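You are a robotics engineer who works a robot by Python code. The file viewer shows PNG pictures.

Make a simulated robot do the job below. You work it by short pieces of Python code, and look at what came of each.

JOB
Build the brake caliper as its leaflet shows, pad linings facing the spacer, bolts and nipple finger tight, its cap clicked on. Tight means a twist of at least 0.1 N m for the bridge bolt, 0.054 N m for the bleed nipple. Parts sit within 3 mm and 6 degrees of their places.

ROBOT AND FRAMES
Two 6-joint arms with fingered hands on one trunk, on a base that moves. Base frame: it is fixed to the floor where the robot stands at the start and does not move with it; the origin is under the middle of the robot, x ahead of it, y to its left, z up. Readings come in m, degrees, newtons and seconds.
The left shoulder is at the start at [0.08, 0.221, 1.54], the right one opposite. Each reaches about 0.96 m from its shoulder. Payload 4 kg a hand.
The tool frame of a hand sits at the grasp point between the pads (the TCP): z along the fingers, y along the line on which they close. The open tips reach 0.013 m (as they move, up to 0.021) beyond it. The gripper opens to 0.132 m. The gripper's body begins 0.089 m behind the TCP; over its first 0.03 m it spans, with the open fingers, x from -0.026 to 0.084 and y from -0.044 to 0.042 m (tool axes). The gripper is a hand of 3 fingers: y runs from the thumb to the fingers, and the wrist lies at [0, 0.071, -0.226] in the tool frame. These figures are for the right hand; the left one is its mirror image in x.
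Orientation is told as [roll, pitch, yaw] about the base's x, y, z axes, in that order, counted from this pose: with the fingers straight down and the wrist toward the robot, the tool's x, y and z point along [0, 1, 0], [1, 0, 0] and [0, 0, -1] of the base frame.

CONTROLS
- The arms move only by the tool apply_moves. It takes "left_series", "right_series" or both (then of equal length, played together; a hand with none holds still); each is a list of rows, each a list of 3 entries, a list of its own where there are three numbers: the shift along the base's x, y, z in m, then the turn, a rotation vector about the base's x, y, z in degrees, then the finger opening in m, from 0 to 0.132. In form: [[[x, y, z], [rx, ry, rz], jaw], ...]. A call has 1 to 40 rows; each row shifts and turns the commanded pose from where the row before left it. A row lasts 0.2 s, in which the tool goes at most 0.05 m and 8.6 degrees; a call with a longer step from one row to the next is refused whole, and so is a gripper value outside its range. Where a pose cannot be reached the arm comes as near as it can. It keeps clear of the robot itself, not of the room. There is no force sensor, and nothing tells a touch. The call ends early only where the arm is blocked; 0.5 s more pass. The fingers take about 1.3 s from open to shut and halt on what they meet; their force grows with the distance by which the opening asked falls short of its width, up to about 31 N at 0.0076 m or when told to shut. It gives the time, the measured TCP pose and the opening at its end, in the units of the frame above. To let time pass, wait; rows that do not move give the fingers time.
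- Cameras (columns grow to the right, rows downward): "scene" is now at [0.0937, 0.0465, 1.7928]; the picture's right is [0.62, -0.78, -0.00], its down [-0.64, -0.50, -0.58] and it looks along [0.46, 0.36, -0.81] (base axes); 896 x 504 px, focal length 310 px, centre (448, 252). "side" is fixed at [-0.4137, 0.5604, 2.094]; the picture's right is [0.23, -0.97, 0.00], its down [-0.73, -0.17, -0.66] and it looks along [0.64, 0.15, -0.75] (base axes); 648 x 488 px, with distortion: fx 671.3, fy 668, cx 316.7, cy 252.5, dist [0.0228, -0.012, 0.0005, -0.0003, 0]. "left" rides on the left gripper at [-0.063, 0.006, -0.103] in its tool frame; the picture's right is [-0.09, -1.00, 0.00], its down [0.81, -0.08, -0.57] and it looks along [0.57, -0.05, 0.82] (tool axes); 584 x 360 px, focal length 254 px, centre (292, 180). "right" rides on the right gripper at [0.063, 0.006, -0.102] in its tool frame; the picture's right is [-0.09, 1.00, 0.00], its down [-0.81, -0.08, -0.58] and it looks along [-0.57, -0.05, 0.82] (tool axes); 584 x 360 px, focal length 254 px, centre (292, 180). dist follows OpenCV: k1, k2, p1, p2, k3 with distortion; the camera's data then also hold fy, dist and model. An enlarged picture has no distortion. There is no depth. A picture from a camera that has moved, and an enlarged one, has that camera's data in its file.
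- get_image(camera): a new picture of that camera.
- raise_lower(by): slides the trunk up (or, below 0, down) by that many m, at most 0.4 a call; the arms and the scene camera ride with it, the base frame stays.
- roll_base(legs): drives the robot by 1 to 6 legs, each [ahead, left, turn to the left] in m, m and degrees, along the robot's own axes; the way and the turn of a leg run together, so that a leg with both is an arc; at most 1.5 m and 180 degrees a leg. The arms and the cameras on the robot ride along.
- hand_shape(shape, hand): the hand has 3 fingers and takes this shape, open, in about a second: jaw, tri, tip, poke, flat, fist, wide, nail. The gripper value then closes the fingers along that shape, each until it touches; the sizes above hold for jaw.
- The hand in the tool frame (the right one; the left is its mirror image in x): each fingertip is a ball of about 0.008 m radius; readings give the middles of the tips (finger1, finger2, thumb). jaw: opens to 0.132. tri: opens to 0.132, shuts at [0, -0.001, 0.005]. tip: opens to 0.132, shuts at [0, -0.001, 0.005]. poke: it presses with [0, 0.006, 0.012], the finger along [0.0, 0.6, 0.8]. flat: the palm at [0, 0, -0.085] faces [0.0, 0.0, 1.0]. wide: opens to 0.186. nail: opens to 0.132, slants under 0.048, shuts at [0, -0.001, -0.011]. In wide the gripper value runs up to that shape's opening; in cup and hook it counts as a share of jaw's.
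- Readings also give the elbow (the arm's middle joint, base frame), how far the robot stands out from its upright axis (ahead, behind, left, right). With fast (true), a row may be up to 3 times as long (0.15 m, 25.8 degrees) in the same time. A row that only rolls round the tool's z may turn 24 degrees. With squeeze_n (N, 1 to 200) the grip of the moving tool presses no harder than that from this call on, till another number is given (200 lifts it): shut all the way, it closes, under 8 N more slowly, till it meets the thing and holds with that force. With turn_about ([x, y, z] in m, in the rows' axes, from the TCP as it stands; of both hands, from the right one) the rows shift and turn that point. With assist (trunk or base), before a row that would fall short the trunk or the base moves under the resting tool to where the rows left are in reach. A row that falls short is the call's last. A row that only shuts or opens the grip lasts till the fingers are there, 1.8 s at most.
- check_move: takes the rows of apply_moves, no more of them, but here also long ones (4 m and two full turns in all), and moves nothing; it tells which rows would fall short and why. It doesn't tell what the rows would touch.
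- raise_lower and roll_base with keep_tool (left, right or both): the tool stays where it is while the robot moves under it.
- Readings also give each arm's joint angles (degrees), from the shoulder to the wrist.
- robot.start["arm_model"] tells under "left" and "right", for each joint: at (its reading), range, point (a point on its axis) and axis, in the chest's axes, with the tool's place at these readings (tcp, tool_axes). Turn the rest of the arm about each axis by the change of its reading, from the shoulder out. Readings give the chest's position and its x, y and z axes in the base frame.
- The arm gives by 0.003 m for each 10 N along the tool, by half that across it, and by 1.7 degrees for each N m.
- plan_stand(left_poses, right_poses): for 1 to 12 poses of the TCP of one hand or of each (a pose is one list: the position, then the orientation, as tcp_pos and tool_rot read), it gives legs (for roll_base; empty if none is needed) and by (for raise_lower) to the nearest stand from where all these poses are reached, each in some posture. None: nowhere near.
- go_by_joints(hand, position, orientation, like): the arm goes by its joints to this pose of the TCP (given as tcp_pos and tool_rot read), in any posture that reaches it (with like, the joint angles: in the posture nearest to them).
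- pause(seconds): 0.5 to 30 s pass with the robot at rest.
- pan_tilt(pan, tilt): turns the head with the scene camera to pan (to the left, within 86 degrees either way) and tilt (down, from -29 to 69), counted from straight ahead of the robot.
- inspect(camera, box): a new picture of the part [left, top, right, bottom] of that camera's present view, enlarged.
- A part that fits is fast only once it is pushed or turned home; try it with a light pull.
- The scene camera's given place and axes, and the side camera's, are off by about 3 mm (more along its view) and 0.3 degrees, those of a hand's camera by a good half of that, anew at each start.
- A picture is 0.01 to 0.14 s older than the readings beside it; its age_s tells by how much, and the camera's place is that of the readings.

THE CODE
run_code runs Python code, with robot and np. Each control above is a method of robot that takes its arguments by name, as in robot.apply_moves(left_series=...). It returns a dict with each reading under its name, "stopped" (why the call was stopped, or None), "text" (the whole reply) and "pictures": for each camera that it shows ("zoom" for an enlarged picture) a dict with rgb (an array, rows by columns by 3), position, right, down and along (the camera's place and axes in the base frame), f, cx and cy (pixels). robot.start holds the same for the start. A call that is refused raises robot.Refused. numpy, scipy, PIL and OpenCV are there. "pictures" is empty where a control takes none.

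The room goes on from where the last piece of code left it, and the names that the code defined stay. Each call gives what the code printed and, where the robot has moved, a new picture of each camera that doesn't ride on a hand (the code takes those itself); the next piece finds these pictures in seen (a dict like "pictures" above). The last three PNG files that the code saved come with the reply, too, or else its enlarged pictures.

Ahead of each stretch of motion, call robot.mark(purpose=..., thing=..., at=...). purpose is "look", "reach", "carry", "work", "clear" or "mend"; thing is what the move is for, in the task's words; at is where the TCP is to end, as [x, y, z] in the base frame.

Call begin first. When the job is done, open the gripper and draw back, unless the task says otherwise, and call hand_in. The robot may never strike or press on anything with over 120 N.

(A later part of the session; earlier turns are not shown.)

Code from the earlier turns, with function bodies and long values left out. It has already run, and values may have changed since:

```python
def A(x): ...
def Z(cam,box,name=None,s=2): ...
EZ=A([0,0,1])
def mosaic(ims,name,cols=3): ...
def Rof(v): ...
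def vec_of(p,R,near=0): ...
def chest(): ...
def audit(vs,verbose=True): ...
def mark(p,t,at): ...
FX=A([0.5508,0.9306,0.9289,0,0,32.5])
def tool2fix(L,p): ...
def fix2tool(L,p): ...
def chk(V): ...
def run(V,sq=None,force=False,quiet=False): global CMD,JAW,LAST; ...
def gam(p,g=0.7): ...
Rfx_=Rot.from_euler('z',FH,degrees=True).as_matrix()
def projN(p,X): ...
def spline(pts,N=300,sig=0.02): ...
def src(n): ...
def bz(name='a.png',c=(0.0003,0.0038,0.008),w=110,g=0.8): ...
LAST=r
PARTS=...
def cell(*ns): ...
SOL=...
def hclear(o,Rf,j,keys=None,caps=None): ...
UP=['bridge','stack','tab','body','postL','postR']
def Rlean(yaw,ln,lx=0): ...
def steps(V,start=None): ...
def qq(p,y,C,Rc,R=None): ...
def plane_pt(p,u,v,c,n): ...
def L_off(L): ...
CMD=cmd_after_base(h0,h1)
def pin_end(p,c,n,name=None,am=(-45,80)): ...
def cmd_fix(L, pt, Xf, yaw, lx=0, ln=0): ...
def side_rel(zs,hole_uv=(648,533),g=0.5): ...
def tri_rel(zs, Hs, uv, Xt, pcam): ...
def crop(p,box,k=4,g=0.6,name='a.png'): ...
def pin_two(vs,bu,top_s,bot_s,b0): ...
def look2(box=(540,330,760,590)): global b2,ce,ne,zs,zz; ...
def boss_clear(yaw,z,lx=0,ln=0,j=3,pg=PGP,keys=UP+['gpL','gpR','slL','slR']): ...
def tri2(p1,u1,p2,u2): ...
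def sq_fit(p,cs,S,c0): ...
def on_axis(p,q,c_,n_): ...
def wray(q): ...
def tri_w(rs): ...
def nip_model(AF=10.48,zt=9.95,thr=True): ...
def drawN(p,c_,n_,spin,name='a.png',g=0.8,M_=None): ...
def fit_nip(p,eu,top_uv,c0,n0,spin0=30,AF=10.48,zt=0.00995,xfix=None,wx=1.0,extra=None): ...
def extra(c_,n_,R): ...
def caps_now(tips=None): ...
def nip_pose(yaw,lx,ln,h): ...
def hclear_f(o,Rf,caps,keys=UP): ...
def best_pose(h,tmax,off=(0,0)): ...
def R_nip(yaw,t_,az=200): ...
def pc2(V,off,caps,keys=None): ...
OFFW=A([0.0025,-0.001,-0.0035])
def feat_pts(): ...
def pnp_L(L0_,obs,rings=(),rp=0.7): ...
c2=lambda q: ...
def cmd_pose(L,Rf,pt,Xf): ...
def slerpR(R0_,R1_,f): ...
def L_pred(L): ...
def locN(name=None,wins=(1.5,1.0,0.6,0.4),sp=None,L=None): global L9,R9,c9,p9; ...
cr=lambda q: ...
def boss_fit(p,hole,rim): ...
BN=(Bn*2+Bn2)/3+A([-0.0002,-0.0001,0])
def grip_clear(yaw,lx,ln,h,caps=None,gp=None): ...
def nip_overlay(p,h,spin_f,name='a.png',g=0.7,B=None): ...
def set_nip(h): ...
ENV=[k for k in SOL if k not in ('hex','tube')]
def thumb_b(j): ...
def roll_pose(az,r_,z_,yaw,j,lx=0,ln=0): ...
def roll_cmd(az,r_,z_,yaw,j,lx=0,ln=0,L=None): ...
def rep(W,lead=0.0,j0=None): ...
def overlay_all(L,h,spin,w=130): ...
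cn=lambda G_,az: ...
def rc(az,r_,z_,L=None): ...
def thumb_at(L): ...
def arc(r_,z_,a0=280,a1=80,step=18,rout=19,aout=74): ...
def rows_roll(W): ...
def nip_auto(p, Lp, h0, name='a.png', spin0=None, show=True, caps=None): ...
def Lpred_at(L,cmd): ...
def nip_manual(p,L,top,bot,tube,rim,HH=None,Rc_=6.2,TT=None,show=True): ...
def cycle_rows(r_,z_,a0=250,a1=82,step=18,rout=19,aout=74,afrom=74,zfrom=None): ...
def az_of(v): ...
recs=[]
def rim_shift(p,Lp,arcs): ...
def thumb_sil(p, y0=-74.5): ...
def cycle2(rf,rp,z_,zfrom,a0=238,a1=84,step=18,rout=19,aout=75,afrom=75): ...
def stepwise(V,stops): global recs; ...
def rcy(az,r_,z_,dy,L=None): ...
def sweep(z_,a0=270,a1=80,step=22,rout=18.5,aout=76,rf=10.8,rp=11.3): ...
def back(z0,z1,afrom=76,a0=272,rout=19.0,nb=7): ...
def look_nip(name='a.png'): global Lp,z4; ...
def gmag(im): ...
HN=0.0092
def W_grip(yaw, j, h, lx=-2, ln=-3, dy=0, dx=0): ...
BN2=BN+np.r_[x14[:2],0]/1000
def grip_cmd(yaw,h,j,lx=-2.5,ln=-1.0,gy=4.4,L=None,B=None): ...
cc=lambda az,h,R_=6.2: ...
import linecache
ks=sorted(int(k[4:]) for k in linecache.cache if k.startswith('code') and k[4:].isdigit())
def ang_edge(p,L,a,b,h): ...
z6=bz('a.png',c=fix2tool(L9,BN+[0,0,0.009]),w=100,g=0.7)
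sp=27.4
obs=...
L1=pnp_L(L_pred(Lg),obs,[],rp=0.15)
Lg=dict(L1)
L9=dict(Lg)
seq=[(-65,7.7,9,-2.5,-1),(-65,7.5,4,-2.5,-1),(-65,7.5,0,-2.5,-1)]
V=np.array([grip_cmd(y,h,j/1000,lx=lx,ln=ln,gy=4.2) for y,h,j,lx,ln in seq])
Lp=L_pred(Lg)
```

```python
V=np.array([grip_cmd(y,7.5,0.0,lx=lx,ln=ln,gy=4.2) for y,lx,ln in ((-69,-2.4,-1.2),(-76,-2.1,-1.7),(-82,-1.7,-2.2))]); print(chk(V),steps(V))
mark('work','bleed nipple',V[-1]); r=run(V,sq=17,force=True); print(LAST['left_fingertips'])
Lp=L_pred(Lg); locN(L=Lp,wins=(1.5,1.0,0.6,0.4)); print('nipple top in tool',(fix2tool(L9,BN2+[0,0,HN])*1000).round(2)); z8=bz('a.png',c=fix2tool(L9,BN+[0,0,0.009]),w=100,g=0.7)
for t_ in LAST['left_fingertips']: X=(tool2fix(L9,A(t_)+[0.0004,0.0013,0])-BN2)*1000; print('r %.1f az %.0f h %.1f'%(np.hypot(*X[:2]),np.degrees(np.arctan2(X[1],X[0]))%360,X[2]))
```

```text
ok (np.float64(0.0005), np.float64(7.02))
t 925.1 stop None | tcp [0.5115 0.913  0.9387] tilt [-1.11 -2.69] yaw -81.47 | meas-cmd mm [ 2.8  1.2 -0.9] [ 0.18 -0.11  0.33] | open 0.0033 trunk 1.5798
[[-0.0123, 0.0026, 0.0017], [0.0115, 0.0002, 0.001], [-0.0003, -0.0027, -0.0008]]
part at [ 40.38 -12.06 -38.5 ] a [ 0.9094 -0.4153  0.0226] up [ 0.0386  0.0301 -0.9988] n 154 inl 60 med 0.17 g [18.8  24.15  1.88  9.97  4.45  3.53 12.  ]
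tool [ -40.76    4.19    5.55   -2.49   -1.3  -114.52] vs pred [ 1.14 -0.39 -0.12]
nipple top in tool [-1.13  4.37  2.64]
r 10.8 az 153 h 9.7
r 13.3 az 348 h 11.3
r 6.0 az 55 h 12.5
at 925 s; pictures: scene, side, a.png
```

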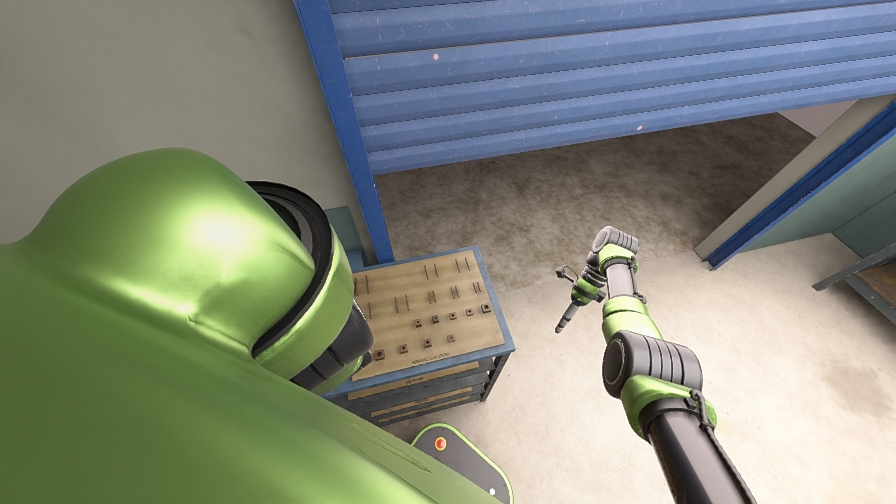

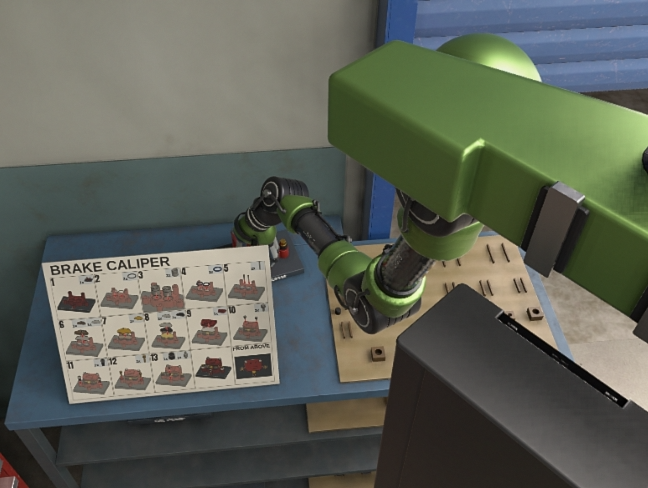

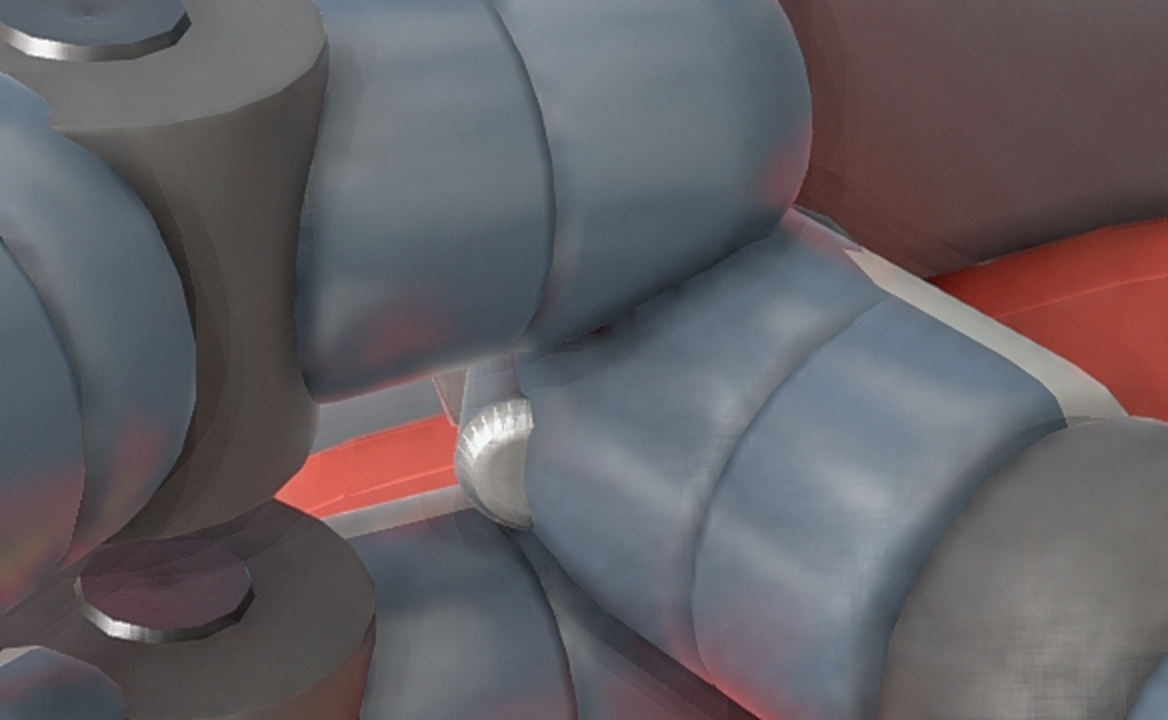

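```python
V=np.array([np.r_[CMD,0.016]])
mark('clear','bleed nipple',V[-1]); r=run(V,sq=14,force=True); print(LAST['left_fingertips'],LAST['chest position'])
Lp=L_pred(Lg); locN(L=Lp,wins=(1.5,1.0,0.6,0.4)); print('nipple top in tool',(fix2tool(L9,BN2+[0,0,HN])*1000).round(2)); z9=bz('a.png',c=fix2tool(L9,BN+[0,0,0.009]),w=100,g=0.7)
for t_ in LAST['left_fingertips']: X=(tool2fix(L9,A(t_)+[0.0004,0.0013,0])-BN2)*1000; print('r %.1f az %.0f h %.1f'%(np.hypot(*X[:2]),np.degrees(np.arctan2(X[1],X[0]))%360,X[2]))
```

```text
t 926.6 stop None | tcp [0.5114 0.9116 0.9345] tilt [-1.32 -2.72] yaw -81.66 | meas-cmd mm [ 2.7 -0.2 -5.1] [-0.03 -0.13  0.13] | open 0.017 trunk 1.578
[[-0.0128, 0.0173, 0.0052], [0.0123, 0.0167, 0.0052], [0.0001, -0.0174, 0.0035]] [-0.0036, 0.3936, 1.578]
part at [ 44.83 -11.81 -35.97] a [ 0.8951 -0.4458 -0.0098] up [ 0.0168  0.0557 -0.9983] n 188 inl 98 med 0.107 g [18.8  24.15  1.88  9.97  4.45  3.53 12.  ]
tool [ -45.65    7.46    9.2    -3.29    0.56 -116.49] vs pred [-3.75  2.89  3.53]
nipple top in tool [4.85 4.88 6.56]
r 22.0 az 192 h 11.0
r 15.2 az 274 h 11.4
r 21.6 az 75 h 11.0
at 927 s; pictures: scene, side, a.png
```

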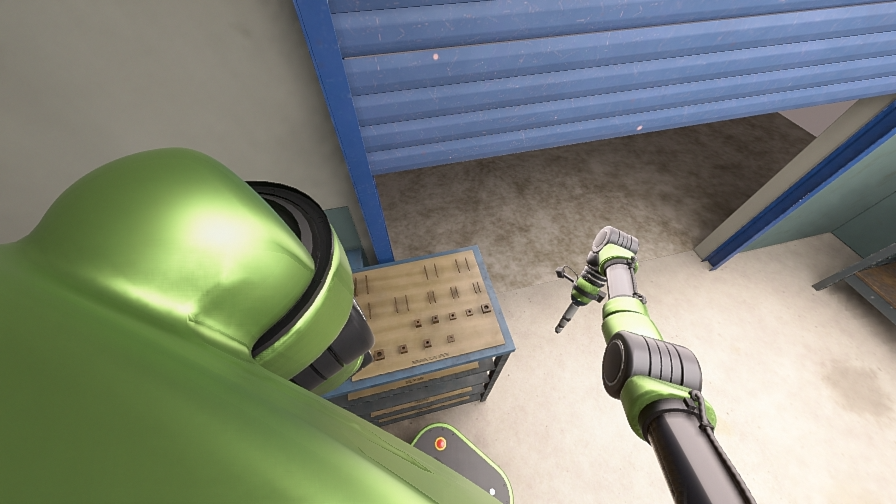

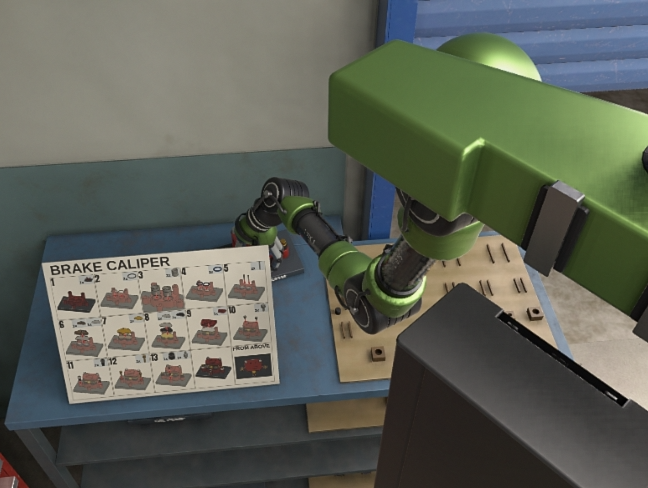

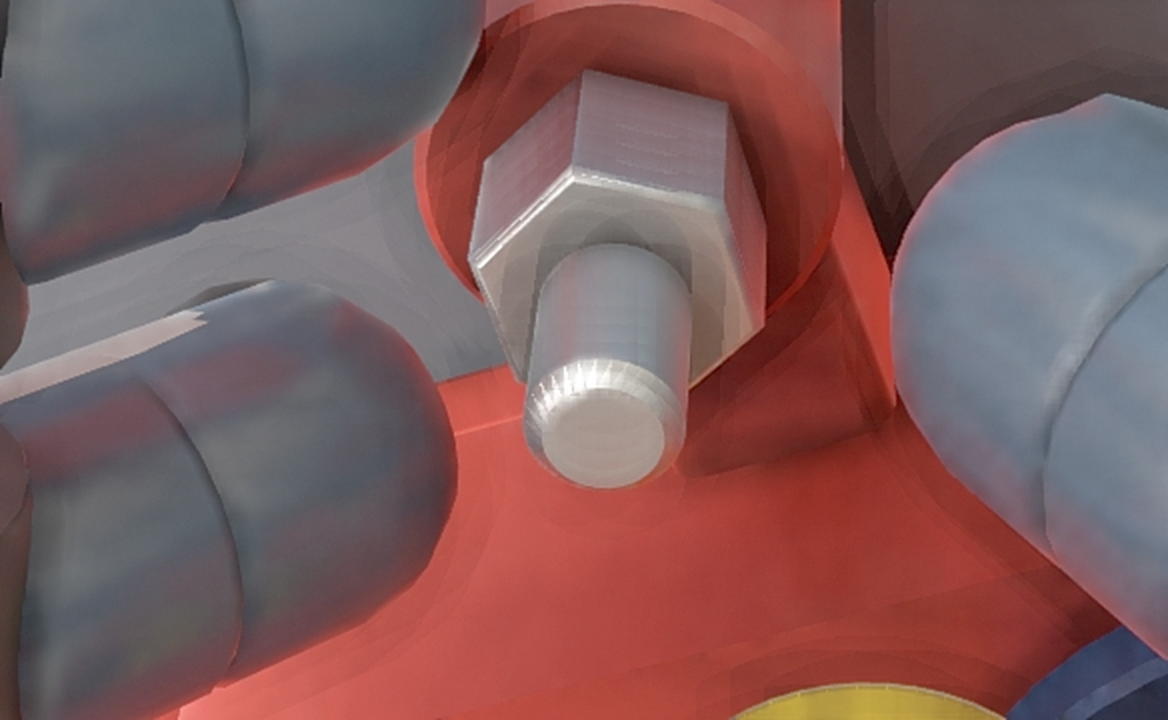

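```python
def nobs(z_,sp,top,bot,tube):
    return [(z_,uv,cc(a+sp,9.0),1) for a,uv in top.items()]+[(z_,uv,cc(a+sp,0.7),1) for a,uv in bot.items()]+[(z_,tube,BN2+[0,0,0.0193],1)]
top={150:(574,175),90:(721,204),30:(762,328),270:(517,378),210:(471,260)}; bot={150:(583,70),90:(727,103),210:(485,160),30:(766,228)}
Lp=L_pred(Lg); L1=pnp_L(Lp,nobs(z9,27.4,top,bot,(603,437)),[],rp=0.15); print((Lp['p']*1000).round(2))
locN('b.png',L=L1,wins=(1.0,0.7,0.5,0.4))
for L in (L9,Lp):
    L=dict(L); L['p']=L1['p']
    ks_=[210,150,90,30]; print([ang_edge(z9,L,top[a],top[b],9)[0] for a,b in ((210,150),(150,90),(90,30),(270,210))],[ang_edge(z9,L,bot[a],bot[b],0.7)[0] for a,b in ((210,150),(150,90),(90,30))])
```

```text
tool [ -41.36    4.06    5.69   -2.45   -1.3  -114.47] res [0.14 0.21 0.07 0.04 0.05 0.02 0.   0.06 0.01 0.08 0.2  0.06 0.01 0.12 0.   0.05 0.02 0.02 0.04 0.   0.02 0.16 0.05 0.09 0.03 0.21 0.   0.03 0.06 0.02 0.
 0.   0.06]
[-41.9    4.58   5.67]
part at [ 41.7  -12.83 -37.3 ] a [ 0.9063 -0.422   0.0226] up [ 0.0377  0.0274 -0.9989] n 182 inl 125 med 0.062 g [18.8  24.15  1.88  9.97  4.45  3.53 12.  ]
tool [ -42.26    4.51    6.72   -2.33   -1.3  -114.94] vs pred [-0.9   0.45  1.03]
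[np.float64(23.6), np.float64(28.5), np.float64(26.5), np.float64(26.3)] [np.float64(25.8), np.float64(26.8), np.float64(26.0)]
[np.float64(24.0), np.float64(29.0), np.float64(26.9), np.float64(26.7)] [np.float64(26.3), np.float64(27.2), np.float64(26.5)]
at 927 s; pictures: b.png
```

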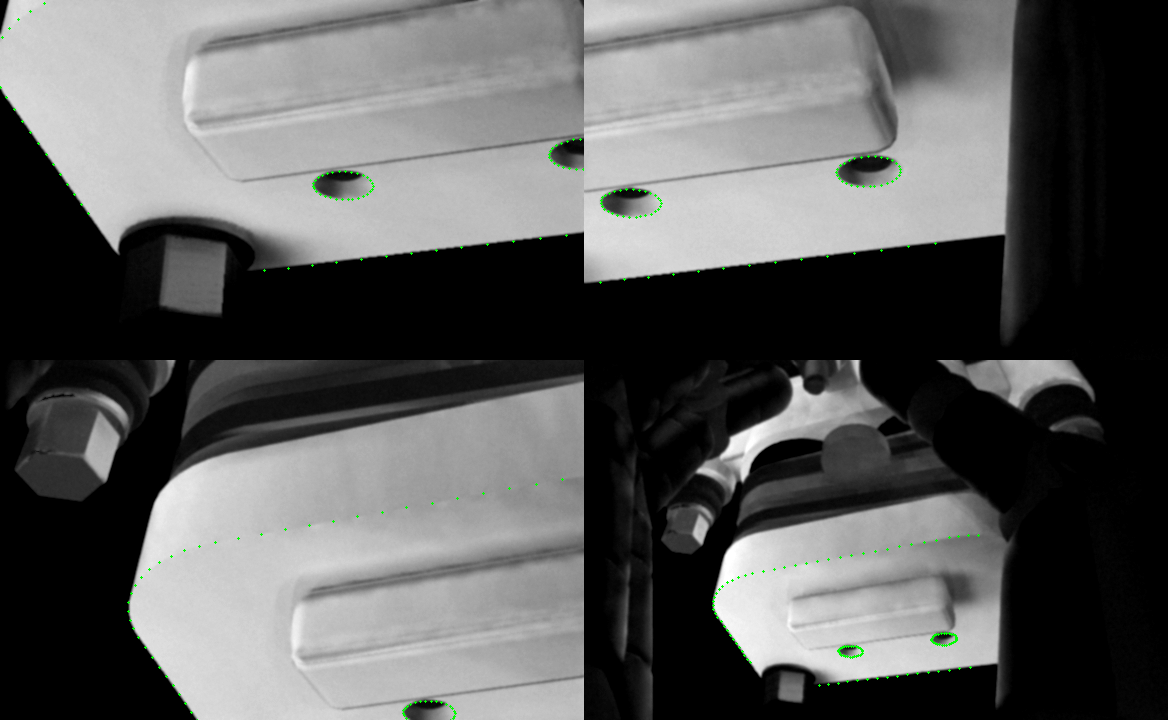

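```python
L9=dict(L1); L9['p']=A([-41.7,4.25,6.0])/1000
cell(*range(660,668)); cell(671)
```

```text
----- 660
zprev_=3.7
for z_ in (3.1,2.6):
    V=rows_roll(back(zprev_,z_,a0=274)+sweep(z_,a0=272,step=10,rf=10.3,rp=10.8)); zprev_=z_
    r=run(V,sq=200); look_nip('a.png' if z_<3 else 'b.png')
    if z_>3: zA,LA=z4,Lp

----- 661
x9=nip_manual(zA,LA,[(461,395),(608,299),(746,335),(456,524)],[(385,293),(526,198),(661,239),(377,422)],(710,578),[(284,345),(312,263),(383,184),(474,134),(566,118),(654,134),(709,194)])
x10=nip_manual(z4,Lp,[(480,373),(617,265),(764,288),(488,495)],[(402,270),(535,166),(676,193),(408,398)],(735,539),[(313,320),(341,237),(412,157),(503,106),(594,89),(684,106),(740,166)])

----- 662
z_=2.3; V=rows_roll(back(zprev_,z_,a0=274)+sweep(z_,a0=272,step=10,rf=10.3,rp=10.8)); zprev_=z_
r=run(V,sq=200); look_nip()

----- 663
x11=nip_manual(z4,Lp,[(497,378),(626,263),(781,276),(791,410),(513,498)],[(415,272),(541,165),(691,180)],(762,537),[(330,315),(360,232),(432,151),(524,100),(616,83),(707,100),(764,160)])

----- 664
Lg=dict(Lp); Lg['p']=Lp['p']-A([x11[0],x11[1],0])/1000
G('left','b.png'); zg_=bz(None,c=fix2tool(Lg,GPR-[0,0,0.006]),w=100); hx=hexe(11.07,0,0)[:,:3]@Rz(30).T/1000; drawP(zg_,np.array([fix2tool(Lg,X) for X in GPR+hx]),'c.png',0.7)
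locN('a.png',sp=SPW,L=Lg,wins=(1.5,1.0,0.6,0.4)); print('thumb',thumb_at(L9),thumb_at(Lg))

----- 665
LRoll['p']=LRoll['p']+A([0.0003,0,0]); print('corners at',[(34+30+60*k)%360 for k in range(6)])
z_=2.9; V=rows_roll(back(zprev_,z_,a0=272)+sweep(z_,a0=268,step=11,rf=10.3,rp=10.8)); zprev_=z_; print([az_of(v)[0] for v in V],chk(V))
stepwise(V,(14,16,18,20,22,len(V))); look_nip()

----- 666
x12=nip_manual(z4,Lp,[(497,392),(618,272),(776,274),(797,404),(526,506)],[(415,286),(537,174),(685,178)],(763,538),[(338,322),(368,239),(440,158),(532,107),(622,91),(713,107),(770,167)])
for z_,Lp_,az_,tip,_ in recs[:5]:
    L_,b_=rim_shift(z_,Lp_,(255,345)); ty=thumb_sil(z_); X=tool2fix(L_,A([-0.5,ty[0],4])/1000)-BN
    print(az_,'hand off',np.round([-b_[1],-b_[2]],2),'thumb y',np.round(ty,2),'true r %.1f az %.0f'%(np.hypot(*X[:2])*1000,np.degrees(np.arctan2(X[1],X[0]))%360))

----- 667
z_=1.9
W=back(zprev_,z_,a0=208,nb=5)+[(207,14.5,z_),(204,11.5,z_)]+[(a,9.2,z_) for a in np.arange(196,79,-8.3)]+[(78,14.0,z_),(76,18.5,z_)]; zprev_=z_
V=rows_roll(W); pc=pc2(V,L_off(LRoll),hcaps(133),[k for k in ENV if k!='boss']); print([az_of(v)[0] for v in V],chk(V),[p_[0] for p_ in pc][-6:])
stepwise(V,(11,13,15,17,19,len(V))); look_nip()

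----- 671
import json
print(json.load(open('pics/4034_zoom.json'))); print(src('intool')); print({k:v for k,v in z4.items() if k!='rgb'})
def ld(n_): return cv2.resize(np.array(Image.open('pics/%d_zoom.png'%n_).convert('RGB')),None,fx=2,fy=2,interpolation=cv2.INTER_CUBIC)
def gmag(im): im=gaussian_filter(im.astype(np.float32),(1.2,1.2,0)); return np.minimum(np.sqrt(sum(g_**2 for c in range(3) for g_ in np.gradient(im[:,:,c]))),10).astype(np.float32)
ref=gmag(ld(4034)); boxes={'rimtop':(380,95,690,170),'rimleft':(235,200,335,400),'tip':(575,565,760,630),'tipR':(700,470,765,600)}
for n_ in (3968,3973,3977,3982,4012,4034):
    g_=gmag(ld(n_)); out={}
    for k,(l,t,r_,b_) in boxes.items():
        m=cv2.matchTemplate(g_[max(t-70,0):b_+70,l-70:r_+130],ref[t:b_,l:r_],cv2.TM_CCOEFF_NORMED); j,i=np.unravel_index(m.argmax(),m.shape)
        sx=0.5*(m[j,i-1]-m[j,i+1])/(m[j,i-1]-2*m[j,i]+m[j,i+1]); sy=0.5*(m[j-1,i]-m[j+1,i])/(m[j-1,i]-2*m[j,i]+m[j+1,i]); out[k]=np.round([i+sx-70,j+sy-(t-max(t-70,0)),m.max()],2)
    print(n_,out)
at 927 s; pictures: none, as the robot has not moved
```

```python
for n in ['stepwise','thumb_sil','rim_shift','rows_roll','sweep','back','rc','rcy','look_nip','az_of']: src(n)
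for z_,Lp_,az_,tip,_ in recs:
    L_,b_=rim_shift(z_,Lp_,(255,345)); ty=thumb_sil(z_); X=tool2fix(L_,A([-0.5,ty[0],4])/1000)-BN
    print(az_,tip,_,'hand off',np.round([-b_[1],-b_[2]],2),'thumb y',np.round(ty,2),'true r %.1f az %.0f'%(np.hypot(*X[:2])*1000,np.degrees(np.arctan2(X[1],X[0]))%360))
mosaic([gam(r_[0],0.7)['rgb'] if isinstance(gam(r_[0],0.7),dict) else gam(r_[0],0.7) for r_ in recs],'a.png',cols=2)
```

```text
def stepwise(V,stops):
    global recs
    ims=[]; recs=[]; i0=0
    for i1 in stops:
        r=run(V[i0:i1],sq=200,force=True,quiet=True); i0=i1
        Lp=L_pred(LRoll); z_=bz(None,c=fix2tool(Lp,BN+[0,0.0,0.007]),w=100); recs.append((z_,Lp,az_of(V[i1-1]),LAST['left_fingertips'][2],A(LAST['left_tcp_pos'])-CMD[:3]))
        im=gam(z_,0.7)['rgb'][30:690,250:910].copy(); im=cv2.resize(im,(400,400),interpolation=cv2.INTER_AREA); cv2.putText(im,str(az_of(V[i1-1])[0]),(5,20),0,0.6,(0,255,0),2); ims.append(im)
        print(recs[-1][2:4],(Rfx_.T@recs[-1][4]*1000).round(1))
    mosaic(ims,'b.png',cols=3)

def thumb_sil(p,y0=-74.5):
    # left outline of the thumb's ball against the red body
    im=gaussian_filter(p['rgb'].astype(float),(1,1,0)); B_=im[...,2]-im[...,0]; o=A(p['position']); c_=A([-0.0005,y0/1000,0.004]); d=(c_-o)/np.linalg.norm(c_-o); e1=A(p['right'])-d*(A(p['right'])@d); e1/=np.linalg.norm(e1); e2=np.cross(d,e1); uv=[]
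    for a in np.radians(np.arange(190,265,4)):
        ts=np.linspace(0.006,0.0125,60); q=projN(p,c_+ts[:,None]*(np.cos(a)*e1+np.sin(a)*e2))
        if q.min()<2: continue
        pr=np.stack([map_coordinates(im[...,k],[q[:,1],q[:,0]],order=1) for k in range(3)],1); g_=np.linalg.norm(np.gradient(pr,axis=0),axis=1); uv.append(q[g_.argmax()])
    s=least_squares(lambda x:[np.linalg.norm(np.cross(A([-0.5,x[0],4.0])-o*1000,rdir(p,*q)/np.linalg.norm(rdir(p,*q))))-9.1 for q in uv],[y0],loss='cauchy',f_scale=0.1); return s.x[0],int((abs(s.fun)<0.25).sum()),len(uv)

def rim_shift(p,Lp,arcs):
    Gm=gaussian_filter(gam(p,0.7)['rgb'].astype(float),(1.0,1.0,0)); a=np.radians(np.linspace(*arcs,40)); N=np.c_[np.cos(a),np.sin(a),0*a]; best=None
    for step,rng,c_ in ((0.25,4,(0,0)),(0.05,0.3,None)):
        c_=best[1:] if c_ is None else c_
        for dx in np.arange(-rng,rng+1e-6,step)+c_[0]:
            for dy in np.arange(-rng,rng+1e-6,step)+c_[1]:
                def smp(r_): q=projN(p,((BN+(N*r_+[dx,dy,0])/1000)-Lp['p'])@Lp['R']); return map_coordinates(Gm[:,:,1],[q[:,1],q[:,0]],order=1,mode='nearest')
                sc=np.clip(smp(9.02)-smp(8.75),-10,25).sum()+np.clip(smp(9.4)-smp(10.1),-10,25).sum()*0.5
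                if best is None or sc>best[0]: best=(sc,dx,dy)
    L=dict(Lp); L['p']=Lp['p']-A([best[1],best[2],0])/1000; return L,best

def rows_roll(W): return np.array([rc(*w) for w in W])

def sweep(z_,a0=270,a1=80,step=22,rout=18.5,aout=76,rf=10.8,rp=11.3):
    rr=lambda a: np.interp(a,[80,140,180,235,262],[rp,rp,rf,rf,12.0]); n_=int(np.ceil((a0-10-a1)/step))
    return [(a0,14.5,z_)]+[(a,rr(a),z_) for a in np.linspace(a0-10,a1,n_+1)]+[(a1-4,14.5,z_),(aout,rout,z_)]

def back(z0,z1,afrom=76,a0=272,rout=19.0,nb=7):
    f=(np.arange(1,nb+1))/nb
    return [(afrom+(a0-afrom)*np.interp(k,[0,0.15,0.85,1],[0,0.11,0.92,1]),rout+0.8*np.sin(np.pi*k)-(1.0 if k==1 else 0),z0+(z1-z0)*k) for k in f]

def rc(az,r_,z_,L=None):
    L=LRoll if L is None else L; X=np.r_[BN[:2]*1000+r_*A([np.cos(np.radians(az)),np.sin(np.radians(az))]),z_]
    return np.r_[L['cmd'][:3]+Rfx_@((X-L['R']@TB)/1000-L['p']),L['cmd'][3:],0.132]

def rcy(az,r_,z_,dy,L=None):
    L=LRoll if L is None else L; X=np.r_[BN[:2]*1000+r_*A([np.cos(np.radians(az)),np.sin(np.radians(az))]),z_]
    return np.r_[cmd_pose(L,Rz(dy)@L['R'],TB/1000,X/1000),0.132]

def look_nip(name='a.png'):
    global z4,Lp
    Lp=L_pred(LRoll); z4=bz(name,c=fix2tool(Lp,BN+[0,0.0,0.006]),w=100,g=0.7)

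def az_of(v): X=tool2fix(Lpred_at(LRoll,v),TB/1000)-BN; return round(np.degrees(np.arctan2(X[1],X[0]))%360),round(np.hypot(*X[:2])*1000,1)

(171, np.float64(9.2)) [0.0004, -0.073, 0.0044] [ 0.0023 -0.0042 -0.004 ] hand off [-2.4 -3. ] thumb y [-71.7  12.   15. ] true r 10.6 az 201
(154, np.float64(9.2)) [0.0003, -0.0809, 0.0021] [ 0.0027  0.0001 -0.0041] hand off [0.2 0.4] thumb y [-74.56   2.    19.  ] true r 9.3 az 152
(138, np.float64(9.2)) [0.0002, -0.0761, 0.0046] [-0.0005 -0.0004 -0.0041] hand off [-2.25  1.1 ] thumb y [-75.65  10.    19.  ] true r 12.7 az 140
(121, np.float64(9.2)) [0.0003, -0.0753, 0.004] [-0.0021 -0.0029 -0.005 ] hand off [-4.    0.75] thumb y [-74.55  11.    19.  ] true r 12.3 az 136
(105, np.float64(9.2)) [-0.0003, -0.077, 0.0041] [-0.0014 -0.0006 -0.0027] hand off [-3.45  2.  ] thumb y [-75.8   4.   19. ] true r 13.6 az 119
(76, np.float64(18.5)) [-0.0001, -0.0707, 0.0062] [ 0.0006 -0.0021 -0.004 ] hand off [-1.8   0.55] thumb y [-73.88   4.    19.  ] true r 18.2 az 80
at 927 s; pictures: none, as the robot has not moved
```

```python
Z('side',[310,280,390,340],'a.png',2)
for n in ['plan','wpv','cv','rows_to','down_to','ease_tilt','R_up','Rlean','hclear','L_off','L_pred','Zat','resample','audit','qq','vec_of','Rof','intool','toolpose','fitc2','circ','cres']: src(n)
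print({k:(v[1],v[2]) for k,v in SOL.items()},ENV,UP)
print([ (k,v) for k,v in PARTS.items() if 'cap' in k or 'nip' in k] if isinstance(PARTS,dict) else PARTS)
```

```text
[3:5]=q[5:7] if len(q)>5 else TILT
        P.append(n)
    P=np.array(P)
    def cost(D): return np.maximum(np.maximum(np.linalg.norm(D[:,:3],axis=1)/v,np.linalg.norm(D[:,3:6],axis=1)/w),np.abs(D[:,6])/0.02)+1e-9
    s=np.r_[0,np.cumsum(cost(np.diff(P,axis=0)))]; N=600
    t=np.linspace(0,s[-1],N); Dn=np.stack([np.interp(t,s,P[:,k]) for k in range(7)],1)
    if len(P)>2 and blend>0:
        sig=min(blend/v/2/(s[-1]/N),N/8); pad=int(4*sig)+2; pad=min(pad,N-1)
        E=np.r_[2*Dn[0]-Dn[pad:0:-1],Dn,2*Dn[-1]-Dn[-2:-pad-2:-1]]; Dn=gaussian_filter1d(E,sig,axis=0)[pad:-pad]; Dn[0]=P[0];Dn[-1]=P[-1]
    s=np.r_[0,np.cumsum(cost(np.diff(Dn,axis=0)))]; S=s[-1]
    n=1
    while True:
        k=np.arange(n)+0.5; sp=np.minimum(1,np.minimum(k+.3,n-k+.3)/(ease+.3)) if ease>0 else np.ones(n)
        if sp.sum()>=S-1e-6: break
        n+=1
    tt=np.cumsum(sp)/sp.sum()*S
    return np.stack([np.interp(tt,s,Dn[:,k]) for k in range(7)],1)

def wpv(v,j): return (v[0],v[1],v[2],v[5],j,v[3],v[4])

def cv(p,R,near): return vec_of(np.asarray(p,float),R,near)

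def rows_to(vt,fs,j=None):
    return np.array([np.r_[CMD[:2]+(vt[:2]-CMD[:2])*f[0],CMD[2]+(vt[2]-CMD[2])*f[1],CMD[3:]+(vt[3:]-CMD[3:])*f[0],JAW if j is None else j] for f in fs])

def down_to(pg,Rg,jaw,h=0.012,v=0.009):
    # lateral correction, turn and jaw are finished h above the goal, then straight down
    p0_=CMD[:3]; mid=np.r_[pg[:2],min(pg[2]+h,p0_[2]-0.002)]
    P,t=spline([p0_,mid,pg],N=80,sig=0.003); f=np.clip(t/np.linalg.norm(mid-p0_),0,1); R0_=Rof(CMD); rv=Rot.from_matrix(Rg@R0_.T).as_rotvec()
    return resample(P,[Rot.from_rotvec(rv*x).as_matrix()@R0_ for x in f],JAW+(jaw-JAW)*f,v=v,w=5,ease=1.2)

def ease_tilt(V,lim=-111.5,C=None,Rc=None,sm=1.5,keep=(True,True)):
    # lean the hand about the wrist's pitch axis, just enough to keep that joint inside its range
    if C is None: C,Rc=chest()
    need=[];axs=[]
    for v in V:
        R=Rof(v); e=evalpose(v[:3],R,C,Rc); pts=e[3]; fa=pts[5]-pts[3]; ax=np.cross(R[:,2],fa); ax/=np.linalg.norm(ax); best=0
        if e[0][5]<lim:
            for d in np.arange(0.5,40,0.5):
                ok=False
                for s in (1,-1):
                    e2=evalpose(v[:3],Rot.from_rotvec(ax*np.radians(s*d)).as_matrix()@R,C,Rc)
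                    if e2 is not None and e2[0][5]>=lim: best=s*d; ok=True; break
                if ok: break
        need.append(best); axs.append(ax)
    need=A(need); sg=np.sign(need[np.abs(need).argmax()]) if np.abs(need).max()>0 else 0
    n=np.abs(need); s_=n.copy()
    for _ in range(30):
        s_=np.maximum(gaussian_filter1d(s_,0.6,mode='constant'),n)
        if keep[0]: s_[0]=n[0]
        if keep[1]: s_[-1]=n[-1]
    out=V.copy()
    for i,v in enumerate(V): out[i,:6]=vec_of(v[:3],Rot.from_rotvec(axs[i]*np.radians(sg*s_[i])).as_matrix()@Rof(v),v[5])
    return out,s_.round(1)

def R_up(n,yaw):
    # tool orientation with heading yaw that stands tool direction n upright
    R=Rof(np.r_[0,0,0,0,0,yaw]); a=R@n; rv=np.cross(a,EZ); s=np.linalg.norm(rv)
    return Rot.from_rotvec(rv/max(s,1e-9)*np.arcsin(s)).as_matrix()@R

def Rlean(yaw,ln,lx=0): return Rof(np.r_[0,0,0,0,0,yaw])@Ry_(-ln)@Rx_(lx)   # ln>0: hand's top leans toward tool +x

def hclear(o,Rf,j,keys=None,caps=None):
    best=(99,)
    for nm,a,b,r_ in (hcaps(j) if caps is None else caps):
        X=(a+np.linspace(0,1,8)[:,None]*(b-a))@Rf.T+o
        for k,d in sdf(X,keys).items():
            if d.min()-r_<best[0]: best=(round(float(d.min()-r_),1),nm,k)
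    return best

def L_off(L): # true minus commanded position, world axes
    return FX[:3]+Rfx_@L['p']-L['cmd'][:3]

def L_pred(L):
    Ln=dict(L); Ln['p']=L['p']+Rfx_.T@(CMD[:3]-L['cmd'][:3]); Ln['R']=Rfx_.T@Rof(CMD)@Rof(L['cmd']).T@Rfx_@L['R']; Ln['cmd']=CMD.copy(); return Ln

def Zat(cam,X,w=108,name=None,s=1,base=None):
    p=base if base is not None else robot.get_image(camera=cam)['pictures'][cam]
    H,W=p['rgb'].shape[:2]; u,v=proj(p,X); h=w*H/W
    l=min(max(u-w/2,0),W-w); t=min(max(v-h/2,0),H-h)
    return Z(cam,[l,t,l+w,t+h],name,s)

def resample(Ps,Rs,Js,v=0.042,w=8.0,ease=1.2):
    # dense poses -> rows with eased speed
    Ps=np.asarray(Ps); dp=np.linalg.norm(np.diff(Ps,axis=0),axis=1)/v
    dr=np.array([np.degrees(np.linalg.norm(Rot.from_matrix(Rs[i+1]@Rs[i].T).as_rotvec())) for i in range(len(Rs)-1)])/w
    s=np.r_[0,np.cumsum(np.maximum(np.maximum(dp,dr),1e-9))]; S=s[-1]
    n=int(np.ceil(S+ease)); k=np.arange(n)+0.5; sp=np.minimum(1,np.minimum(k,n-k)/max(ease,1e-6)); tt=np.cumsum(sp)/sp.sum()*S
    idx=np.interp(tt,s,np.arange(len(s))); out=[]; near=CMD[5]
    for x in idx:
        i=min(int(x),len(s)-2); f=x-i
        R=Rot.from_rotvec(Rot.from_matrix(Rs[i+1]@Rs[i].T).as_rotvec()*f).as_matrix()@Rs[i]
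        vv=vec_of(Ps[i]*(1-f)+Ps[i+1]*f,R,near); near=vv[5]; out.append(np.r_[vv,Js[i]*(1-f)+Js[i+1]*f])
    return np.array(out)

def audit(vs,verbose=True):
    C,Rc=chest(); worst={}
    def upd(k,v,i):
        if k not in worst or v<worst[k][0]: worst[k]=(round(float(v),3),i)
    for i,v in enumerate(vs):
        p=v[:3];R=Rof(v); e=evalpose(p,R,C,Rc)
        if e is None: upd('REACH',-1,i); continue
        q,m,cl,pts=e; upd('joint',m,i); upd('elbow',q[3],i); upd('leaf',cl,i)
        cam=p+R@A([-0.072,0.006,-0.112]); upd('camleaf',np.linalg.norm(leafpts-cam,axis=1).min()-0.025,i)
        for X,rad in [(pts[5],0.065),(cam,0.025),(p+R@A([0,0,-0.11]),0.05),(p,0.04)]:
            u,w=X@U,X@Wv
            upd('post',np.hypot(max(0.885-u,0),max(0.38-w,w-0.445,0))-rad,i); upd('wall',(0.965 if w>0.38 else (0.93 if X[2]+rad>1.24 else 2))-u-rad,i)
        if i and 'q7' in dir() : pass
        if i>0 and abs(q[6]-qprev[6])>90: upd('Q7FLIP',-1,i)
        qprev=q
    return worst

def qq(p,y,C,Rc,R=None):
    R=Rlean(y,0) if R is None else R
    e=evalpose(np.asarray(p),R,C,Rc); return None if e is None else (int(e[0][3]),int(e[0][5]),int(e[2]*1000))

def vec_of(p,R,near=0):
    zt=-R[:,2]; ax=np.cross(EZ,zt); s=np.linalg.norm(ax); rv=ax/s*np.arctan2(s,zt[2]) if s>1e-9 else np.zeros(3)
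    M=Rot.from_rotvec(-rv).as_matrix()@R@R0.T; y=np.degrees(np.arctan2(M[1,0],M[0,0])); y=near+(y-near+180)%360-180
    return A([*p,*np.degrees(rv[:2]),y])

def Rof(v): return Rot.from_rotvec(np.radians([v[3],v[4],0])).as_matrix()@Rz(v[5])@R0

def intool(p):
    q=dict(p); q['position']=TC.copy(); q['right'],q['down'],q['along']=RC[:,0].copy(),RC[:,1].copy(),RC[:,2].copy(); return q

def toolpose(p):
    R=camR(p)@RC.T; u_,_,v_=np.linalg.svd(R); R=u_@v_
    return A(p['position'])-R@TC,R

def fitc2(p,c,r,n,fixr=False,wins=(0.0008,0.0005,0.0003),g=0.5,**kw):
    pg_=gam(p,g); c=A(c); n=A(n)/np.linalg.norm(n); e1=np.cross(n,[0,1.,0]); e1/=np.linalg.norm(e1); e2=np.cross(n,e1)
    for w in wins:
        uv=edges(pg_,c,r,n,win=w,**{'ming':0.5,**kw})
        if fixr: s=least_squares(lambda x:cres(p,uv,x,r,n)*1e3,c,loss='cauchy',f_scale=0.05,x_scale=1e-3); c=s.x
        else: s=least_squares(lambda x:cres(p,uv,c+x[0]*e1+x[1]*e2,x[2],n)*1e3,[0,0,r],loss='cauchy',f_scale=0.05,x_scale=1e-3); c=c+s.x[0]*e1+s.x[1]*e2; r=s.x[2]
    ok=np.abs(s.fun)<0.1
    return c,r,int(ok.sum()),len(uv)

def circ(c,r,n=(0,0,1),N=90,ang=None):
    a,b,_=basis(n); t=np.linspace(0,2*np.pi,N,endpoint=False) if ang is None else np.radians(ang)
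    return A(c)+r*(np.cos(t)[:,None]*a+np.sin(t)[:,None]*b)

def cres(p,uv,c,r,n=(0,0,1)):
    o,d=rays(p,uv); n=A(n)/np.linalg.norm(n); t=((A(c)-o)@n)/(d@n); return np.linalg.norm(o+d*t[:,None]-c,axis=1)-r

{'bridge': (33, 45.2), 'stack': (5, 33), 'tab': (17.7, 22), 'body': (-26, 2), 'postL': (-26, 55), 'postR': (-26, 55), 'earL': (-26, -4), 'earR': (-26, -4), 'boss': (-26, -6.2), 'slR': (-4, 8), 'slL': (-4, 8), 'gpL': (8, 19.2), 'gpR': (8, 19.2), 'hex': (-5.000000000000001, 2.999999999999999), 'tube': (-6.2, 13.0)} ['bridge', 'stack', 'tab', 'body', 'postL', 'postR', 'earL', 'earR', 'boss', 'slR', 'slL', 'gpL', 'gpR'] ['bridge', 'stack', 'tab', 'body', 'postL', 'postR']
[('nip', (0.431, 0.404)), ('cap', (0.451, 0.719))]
at 927 s; pictures: a.png
```

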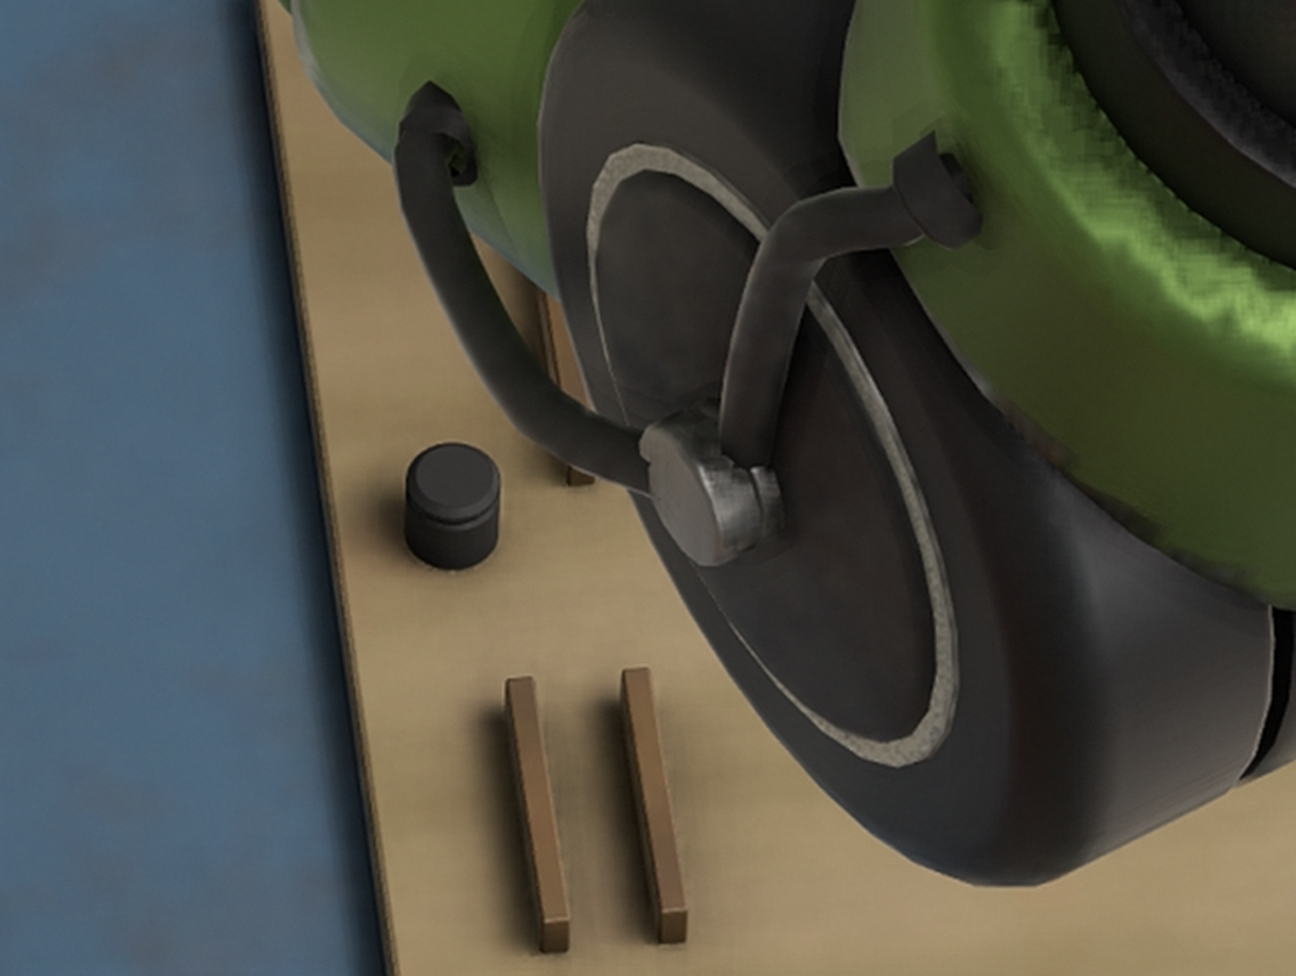

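```python
zs=Z('side',[310,280,390,340],None,2); ZM=0.8883
capS=plane_pt(zs,453,478,A([0,0,ZM+0.014]),EZ); print('cap top (side cam)',capS.round(4))
for nm,uv,h in (('r1',(520,681),0.006),('r2',(636,672),0.006),('r3',(580,484),0.0),('r3top',(575,465),0.006),('edge',(335,540),0),('edge2',(310,380),0)):
    X=plane_pt(zs,*uv,A([0,0,ZM+h]),EZ); d=(X-capS)[:2]*1000; print(nm,d.round(1),'r %.1f az %.0f'%(np.hypot(*d),np.degrees(np.arctan2(d[1],d[0]))))
C_,Rc_=chest()
for y in (-100,-90,-82,-75,-65,-50): print(y,qq([0.451,0.719,0.905],y,C_,Rc_),qq([0.451,0.719,0.95],y,C_,Rc_),qq([0.48,0.8,0.97],y,C_,Rc_))
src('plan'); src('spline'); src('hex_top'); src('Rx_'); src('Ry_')
import re
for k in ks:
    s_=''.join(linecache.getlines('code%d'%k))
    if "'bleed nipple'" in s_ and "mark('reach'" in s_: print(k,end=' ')
```

```text
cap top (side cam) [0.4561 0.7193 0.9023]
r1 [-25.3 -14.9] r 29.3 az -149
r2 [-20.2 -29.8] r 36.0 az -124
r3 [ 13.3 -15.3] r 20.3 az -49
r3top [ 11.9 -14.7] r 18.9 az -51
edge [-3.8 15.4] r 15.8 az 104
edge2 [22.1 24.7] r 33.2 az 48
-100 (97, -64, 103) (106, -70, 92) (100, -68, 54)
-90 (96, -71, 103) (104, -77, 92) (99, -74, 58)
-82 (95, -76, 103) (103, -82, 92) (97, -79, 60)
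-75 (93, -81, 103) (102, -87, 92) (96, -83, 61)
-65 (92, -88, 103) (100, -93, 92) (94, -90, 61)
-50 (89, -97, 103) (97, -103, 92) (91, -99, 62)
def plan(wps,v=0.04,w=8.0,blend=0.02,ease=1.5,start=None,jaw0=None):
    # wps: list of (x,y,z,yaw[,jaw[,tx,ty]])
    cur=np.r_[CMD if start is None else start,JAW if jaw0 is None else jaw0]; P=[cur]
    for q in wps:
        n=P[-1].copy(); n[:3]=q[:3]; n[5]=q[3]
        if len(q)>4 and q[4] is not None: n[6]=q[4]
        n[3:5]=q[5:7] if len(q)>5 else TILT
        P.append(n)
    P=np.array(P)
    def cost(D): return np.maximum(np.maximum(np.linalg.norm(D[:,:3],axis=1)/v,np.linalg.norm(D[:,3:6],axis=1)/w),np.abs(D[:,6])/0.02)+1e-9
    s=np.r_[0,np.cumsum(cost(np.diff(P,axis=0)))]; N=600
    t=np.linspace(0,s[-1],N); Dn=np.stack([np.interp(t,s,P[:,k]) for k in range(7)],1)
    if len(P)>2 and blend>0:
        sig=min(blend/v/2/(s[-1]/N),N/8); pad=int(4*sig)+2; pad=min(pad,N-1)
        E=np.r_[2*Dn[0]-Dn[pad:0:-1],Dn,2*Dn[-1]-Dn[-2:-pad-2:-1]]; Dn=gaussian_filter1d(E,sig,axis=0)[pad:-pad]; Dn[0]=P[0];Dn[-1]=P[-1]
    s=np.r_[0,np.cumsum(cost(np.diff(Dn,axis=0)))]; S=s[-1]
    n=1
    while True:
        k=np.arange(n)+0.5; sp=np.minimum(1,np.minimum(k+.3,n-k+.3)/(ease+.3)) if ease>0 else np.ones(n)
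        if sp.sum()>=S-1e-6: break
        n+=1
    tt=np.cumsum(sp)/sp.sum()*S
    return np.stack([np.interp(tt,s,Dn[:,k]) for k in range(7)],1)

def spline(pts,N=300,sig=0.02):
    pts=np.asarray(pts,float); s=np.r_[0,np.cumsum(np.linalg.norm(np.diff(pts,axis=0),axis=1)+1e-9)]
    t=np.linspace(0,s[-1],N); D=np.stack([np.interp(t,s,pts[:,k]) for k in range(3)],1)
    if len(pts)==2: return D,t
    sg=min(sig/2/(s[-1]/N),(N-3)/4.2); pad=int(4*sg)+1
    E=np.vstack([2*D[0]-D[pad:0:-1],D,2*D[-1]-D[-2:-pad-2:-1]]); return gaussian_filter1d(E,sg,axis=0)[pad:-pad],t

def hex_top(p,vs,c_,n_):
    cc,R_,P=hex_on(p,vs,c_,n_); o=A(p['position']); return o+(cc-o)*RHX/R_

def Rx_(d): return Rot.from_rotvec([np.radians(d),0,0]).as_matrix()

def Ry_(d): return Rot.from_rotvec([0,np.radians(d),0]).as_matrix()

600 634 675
at 927 s; pictures: 4140_zoom.png
```

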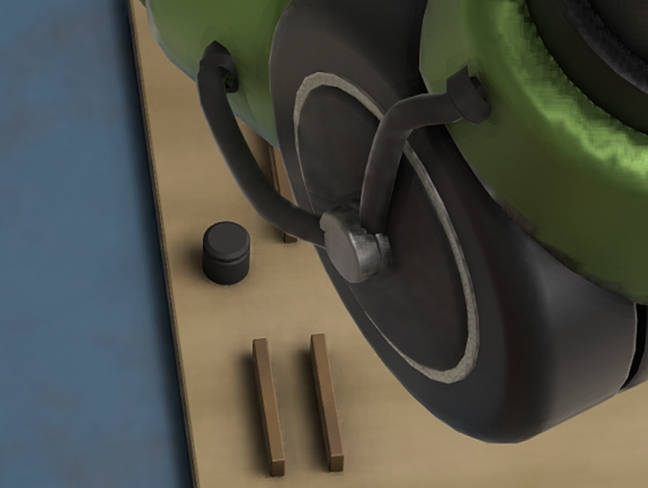

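```python
set_nip(0.0091)
CAP=A([0.4535,0.7192,0.9023]); ycap=-45; LXC=-4
Rg=Rlean(ycap,0,LXC); PGN=A([0.0001,0.0044,0.0045])
hov=CAP+[0,0,0.021]-Rg@PGN-OFFW; vg=vec_of(hov,Rg,ycap); print(vg)
d=lambda a,b,z: CMD[:3]+Rfx_@A([a,b,z])/1000
pts=[CMD[:3],d(-2.5,0.5,9),d(-6,1,20),d(-14,-2,33),d(-36,-22,42),hov+[0.008,0.04,0.02],hov+[0,0.004,0.008],hov]
P,t=spline(pts,N=300,sig=0.014); f=np.clip((t-0.035)/(t[-1]-0.035-0.01),0,1); f=f*f*(3-2*f)
Rs=[slerpR(Rof(CMD),Rg,x) for x in f]; Js=np.interp(t,[0,0.04,t[-1]],[0.016,0.019,0.022])
# slow while among the parts
sl=np.interp(t,[0,0.025,0.06,t[-1]-0.05,t[-1]],[0.009,0.014,0.04,0.04,0.018]); s=np.r_[0,np.cumsum(np.diff(t)/sl[1:])]; n=int(np.ceil(s[-1]+1)); k=np.arange(n)+0.5; sp=np.minimum(1,np.minimum(k+0.3,n-k+0.3)/1.3); idx=np.interp(np.cumsum(sp)/sp.sum()*s[-1],s,np.arange(len(s))).round().astype(int)
V=np.array([np.r_[vec_of(P[i],Rs[i],-65),Js[i]] for i in idx]); print(len(V),steps(V),audit(V),chk(V))
for v in V:
    o=Rfx_.T@(v[:3]+L_off(L9)-FX[:3])*1000; Rf=Rfx_.T@Rof(v)@Rof(L9['cmd']).T@Rfx_@L9['R']; print(o.round(1),round(v[5],1),hclear(o,Rf,v[6]*1000,ENV),hclear(o,Rf,v[6]*1000,['hex','tube']),hclear(o,Rf,v[6]*1000,['tab']))
```

```text
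[  0.4476   0.7235   0.931   -2.8284  -2.8284 -45.    ]
10 (np.float64(0.0369), np.float64(10.42)) {'joint': (13.521, 8), 'elbow': (77.626, 0), 'leaf': (0.031, 0), 'camleaf': (0.023, 4), 'post': (0.139, 6), 'wall': (0.146, 0)} ok
[-43.2   4.5  11.3] -81.8 (3.8, 'tm', 'stack') (3.5, 'f2', 'hex') (8.1, 't', 'tab')
[-46.4   4.8  20.9] -81.8 (7.0, 'tm', 'bridge') (5.6, 'f2', 'tube') (7.2, 't', 'tab')
[-51.7   3.5  31.9] -81.8 (10.9, 't', 'tab') (11.4, 't', 'tube') (10.9, 't', 'tab')
[-66.1  -7.2  43.2] -81.1 (23.2, 't', 'tab') (20.1, 't', 'tube') (23.2, 't', 'tab')
[-92.3 -30.   43. ] -75.0 (47.4, 't', 'boss') (40.2, 't', 'tube') (49.1, 't', 'tab')
[-119.5  -53.    33.5] -65.1 (70.3, 't', 'boss') (68.5, 'td', 'tube') (78.4, 'td', 'tab')
[-146.8  -76.1   24.1] -54.7 (99,) (99,) (99,)
[-172.9  -99.1   14.3] -47.1 (99,) (99,) (99,)
[-189.6 -116.     5.3] -45.0 (99,) (99,) (99,)
[-194.4 -121.8   -2.6] -45.0 (99,) (99,) (99,)
at 927 s; pictures: scene, side
```

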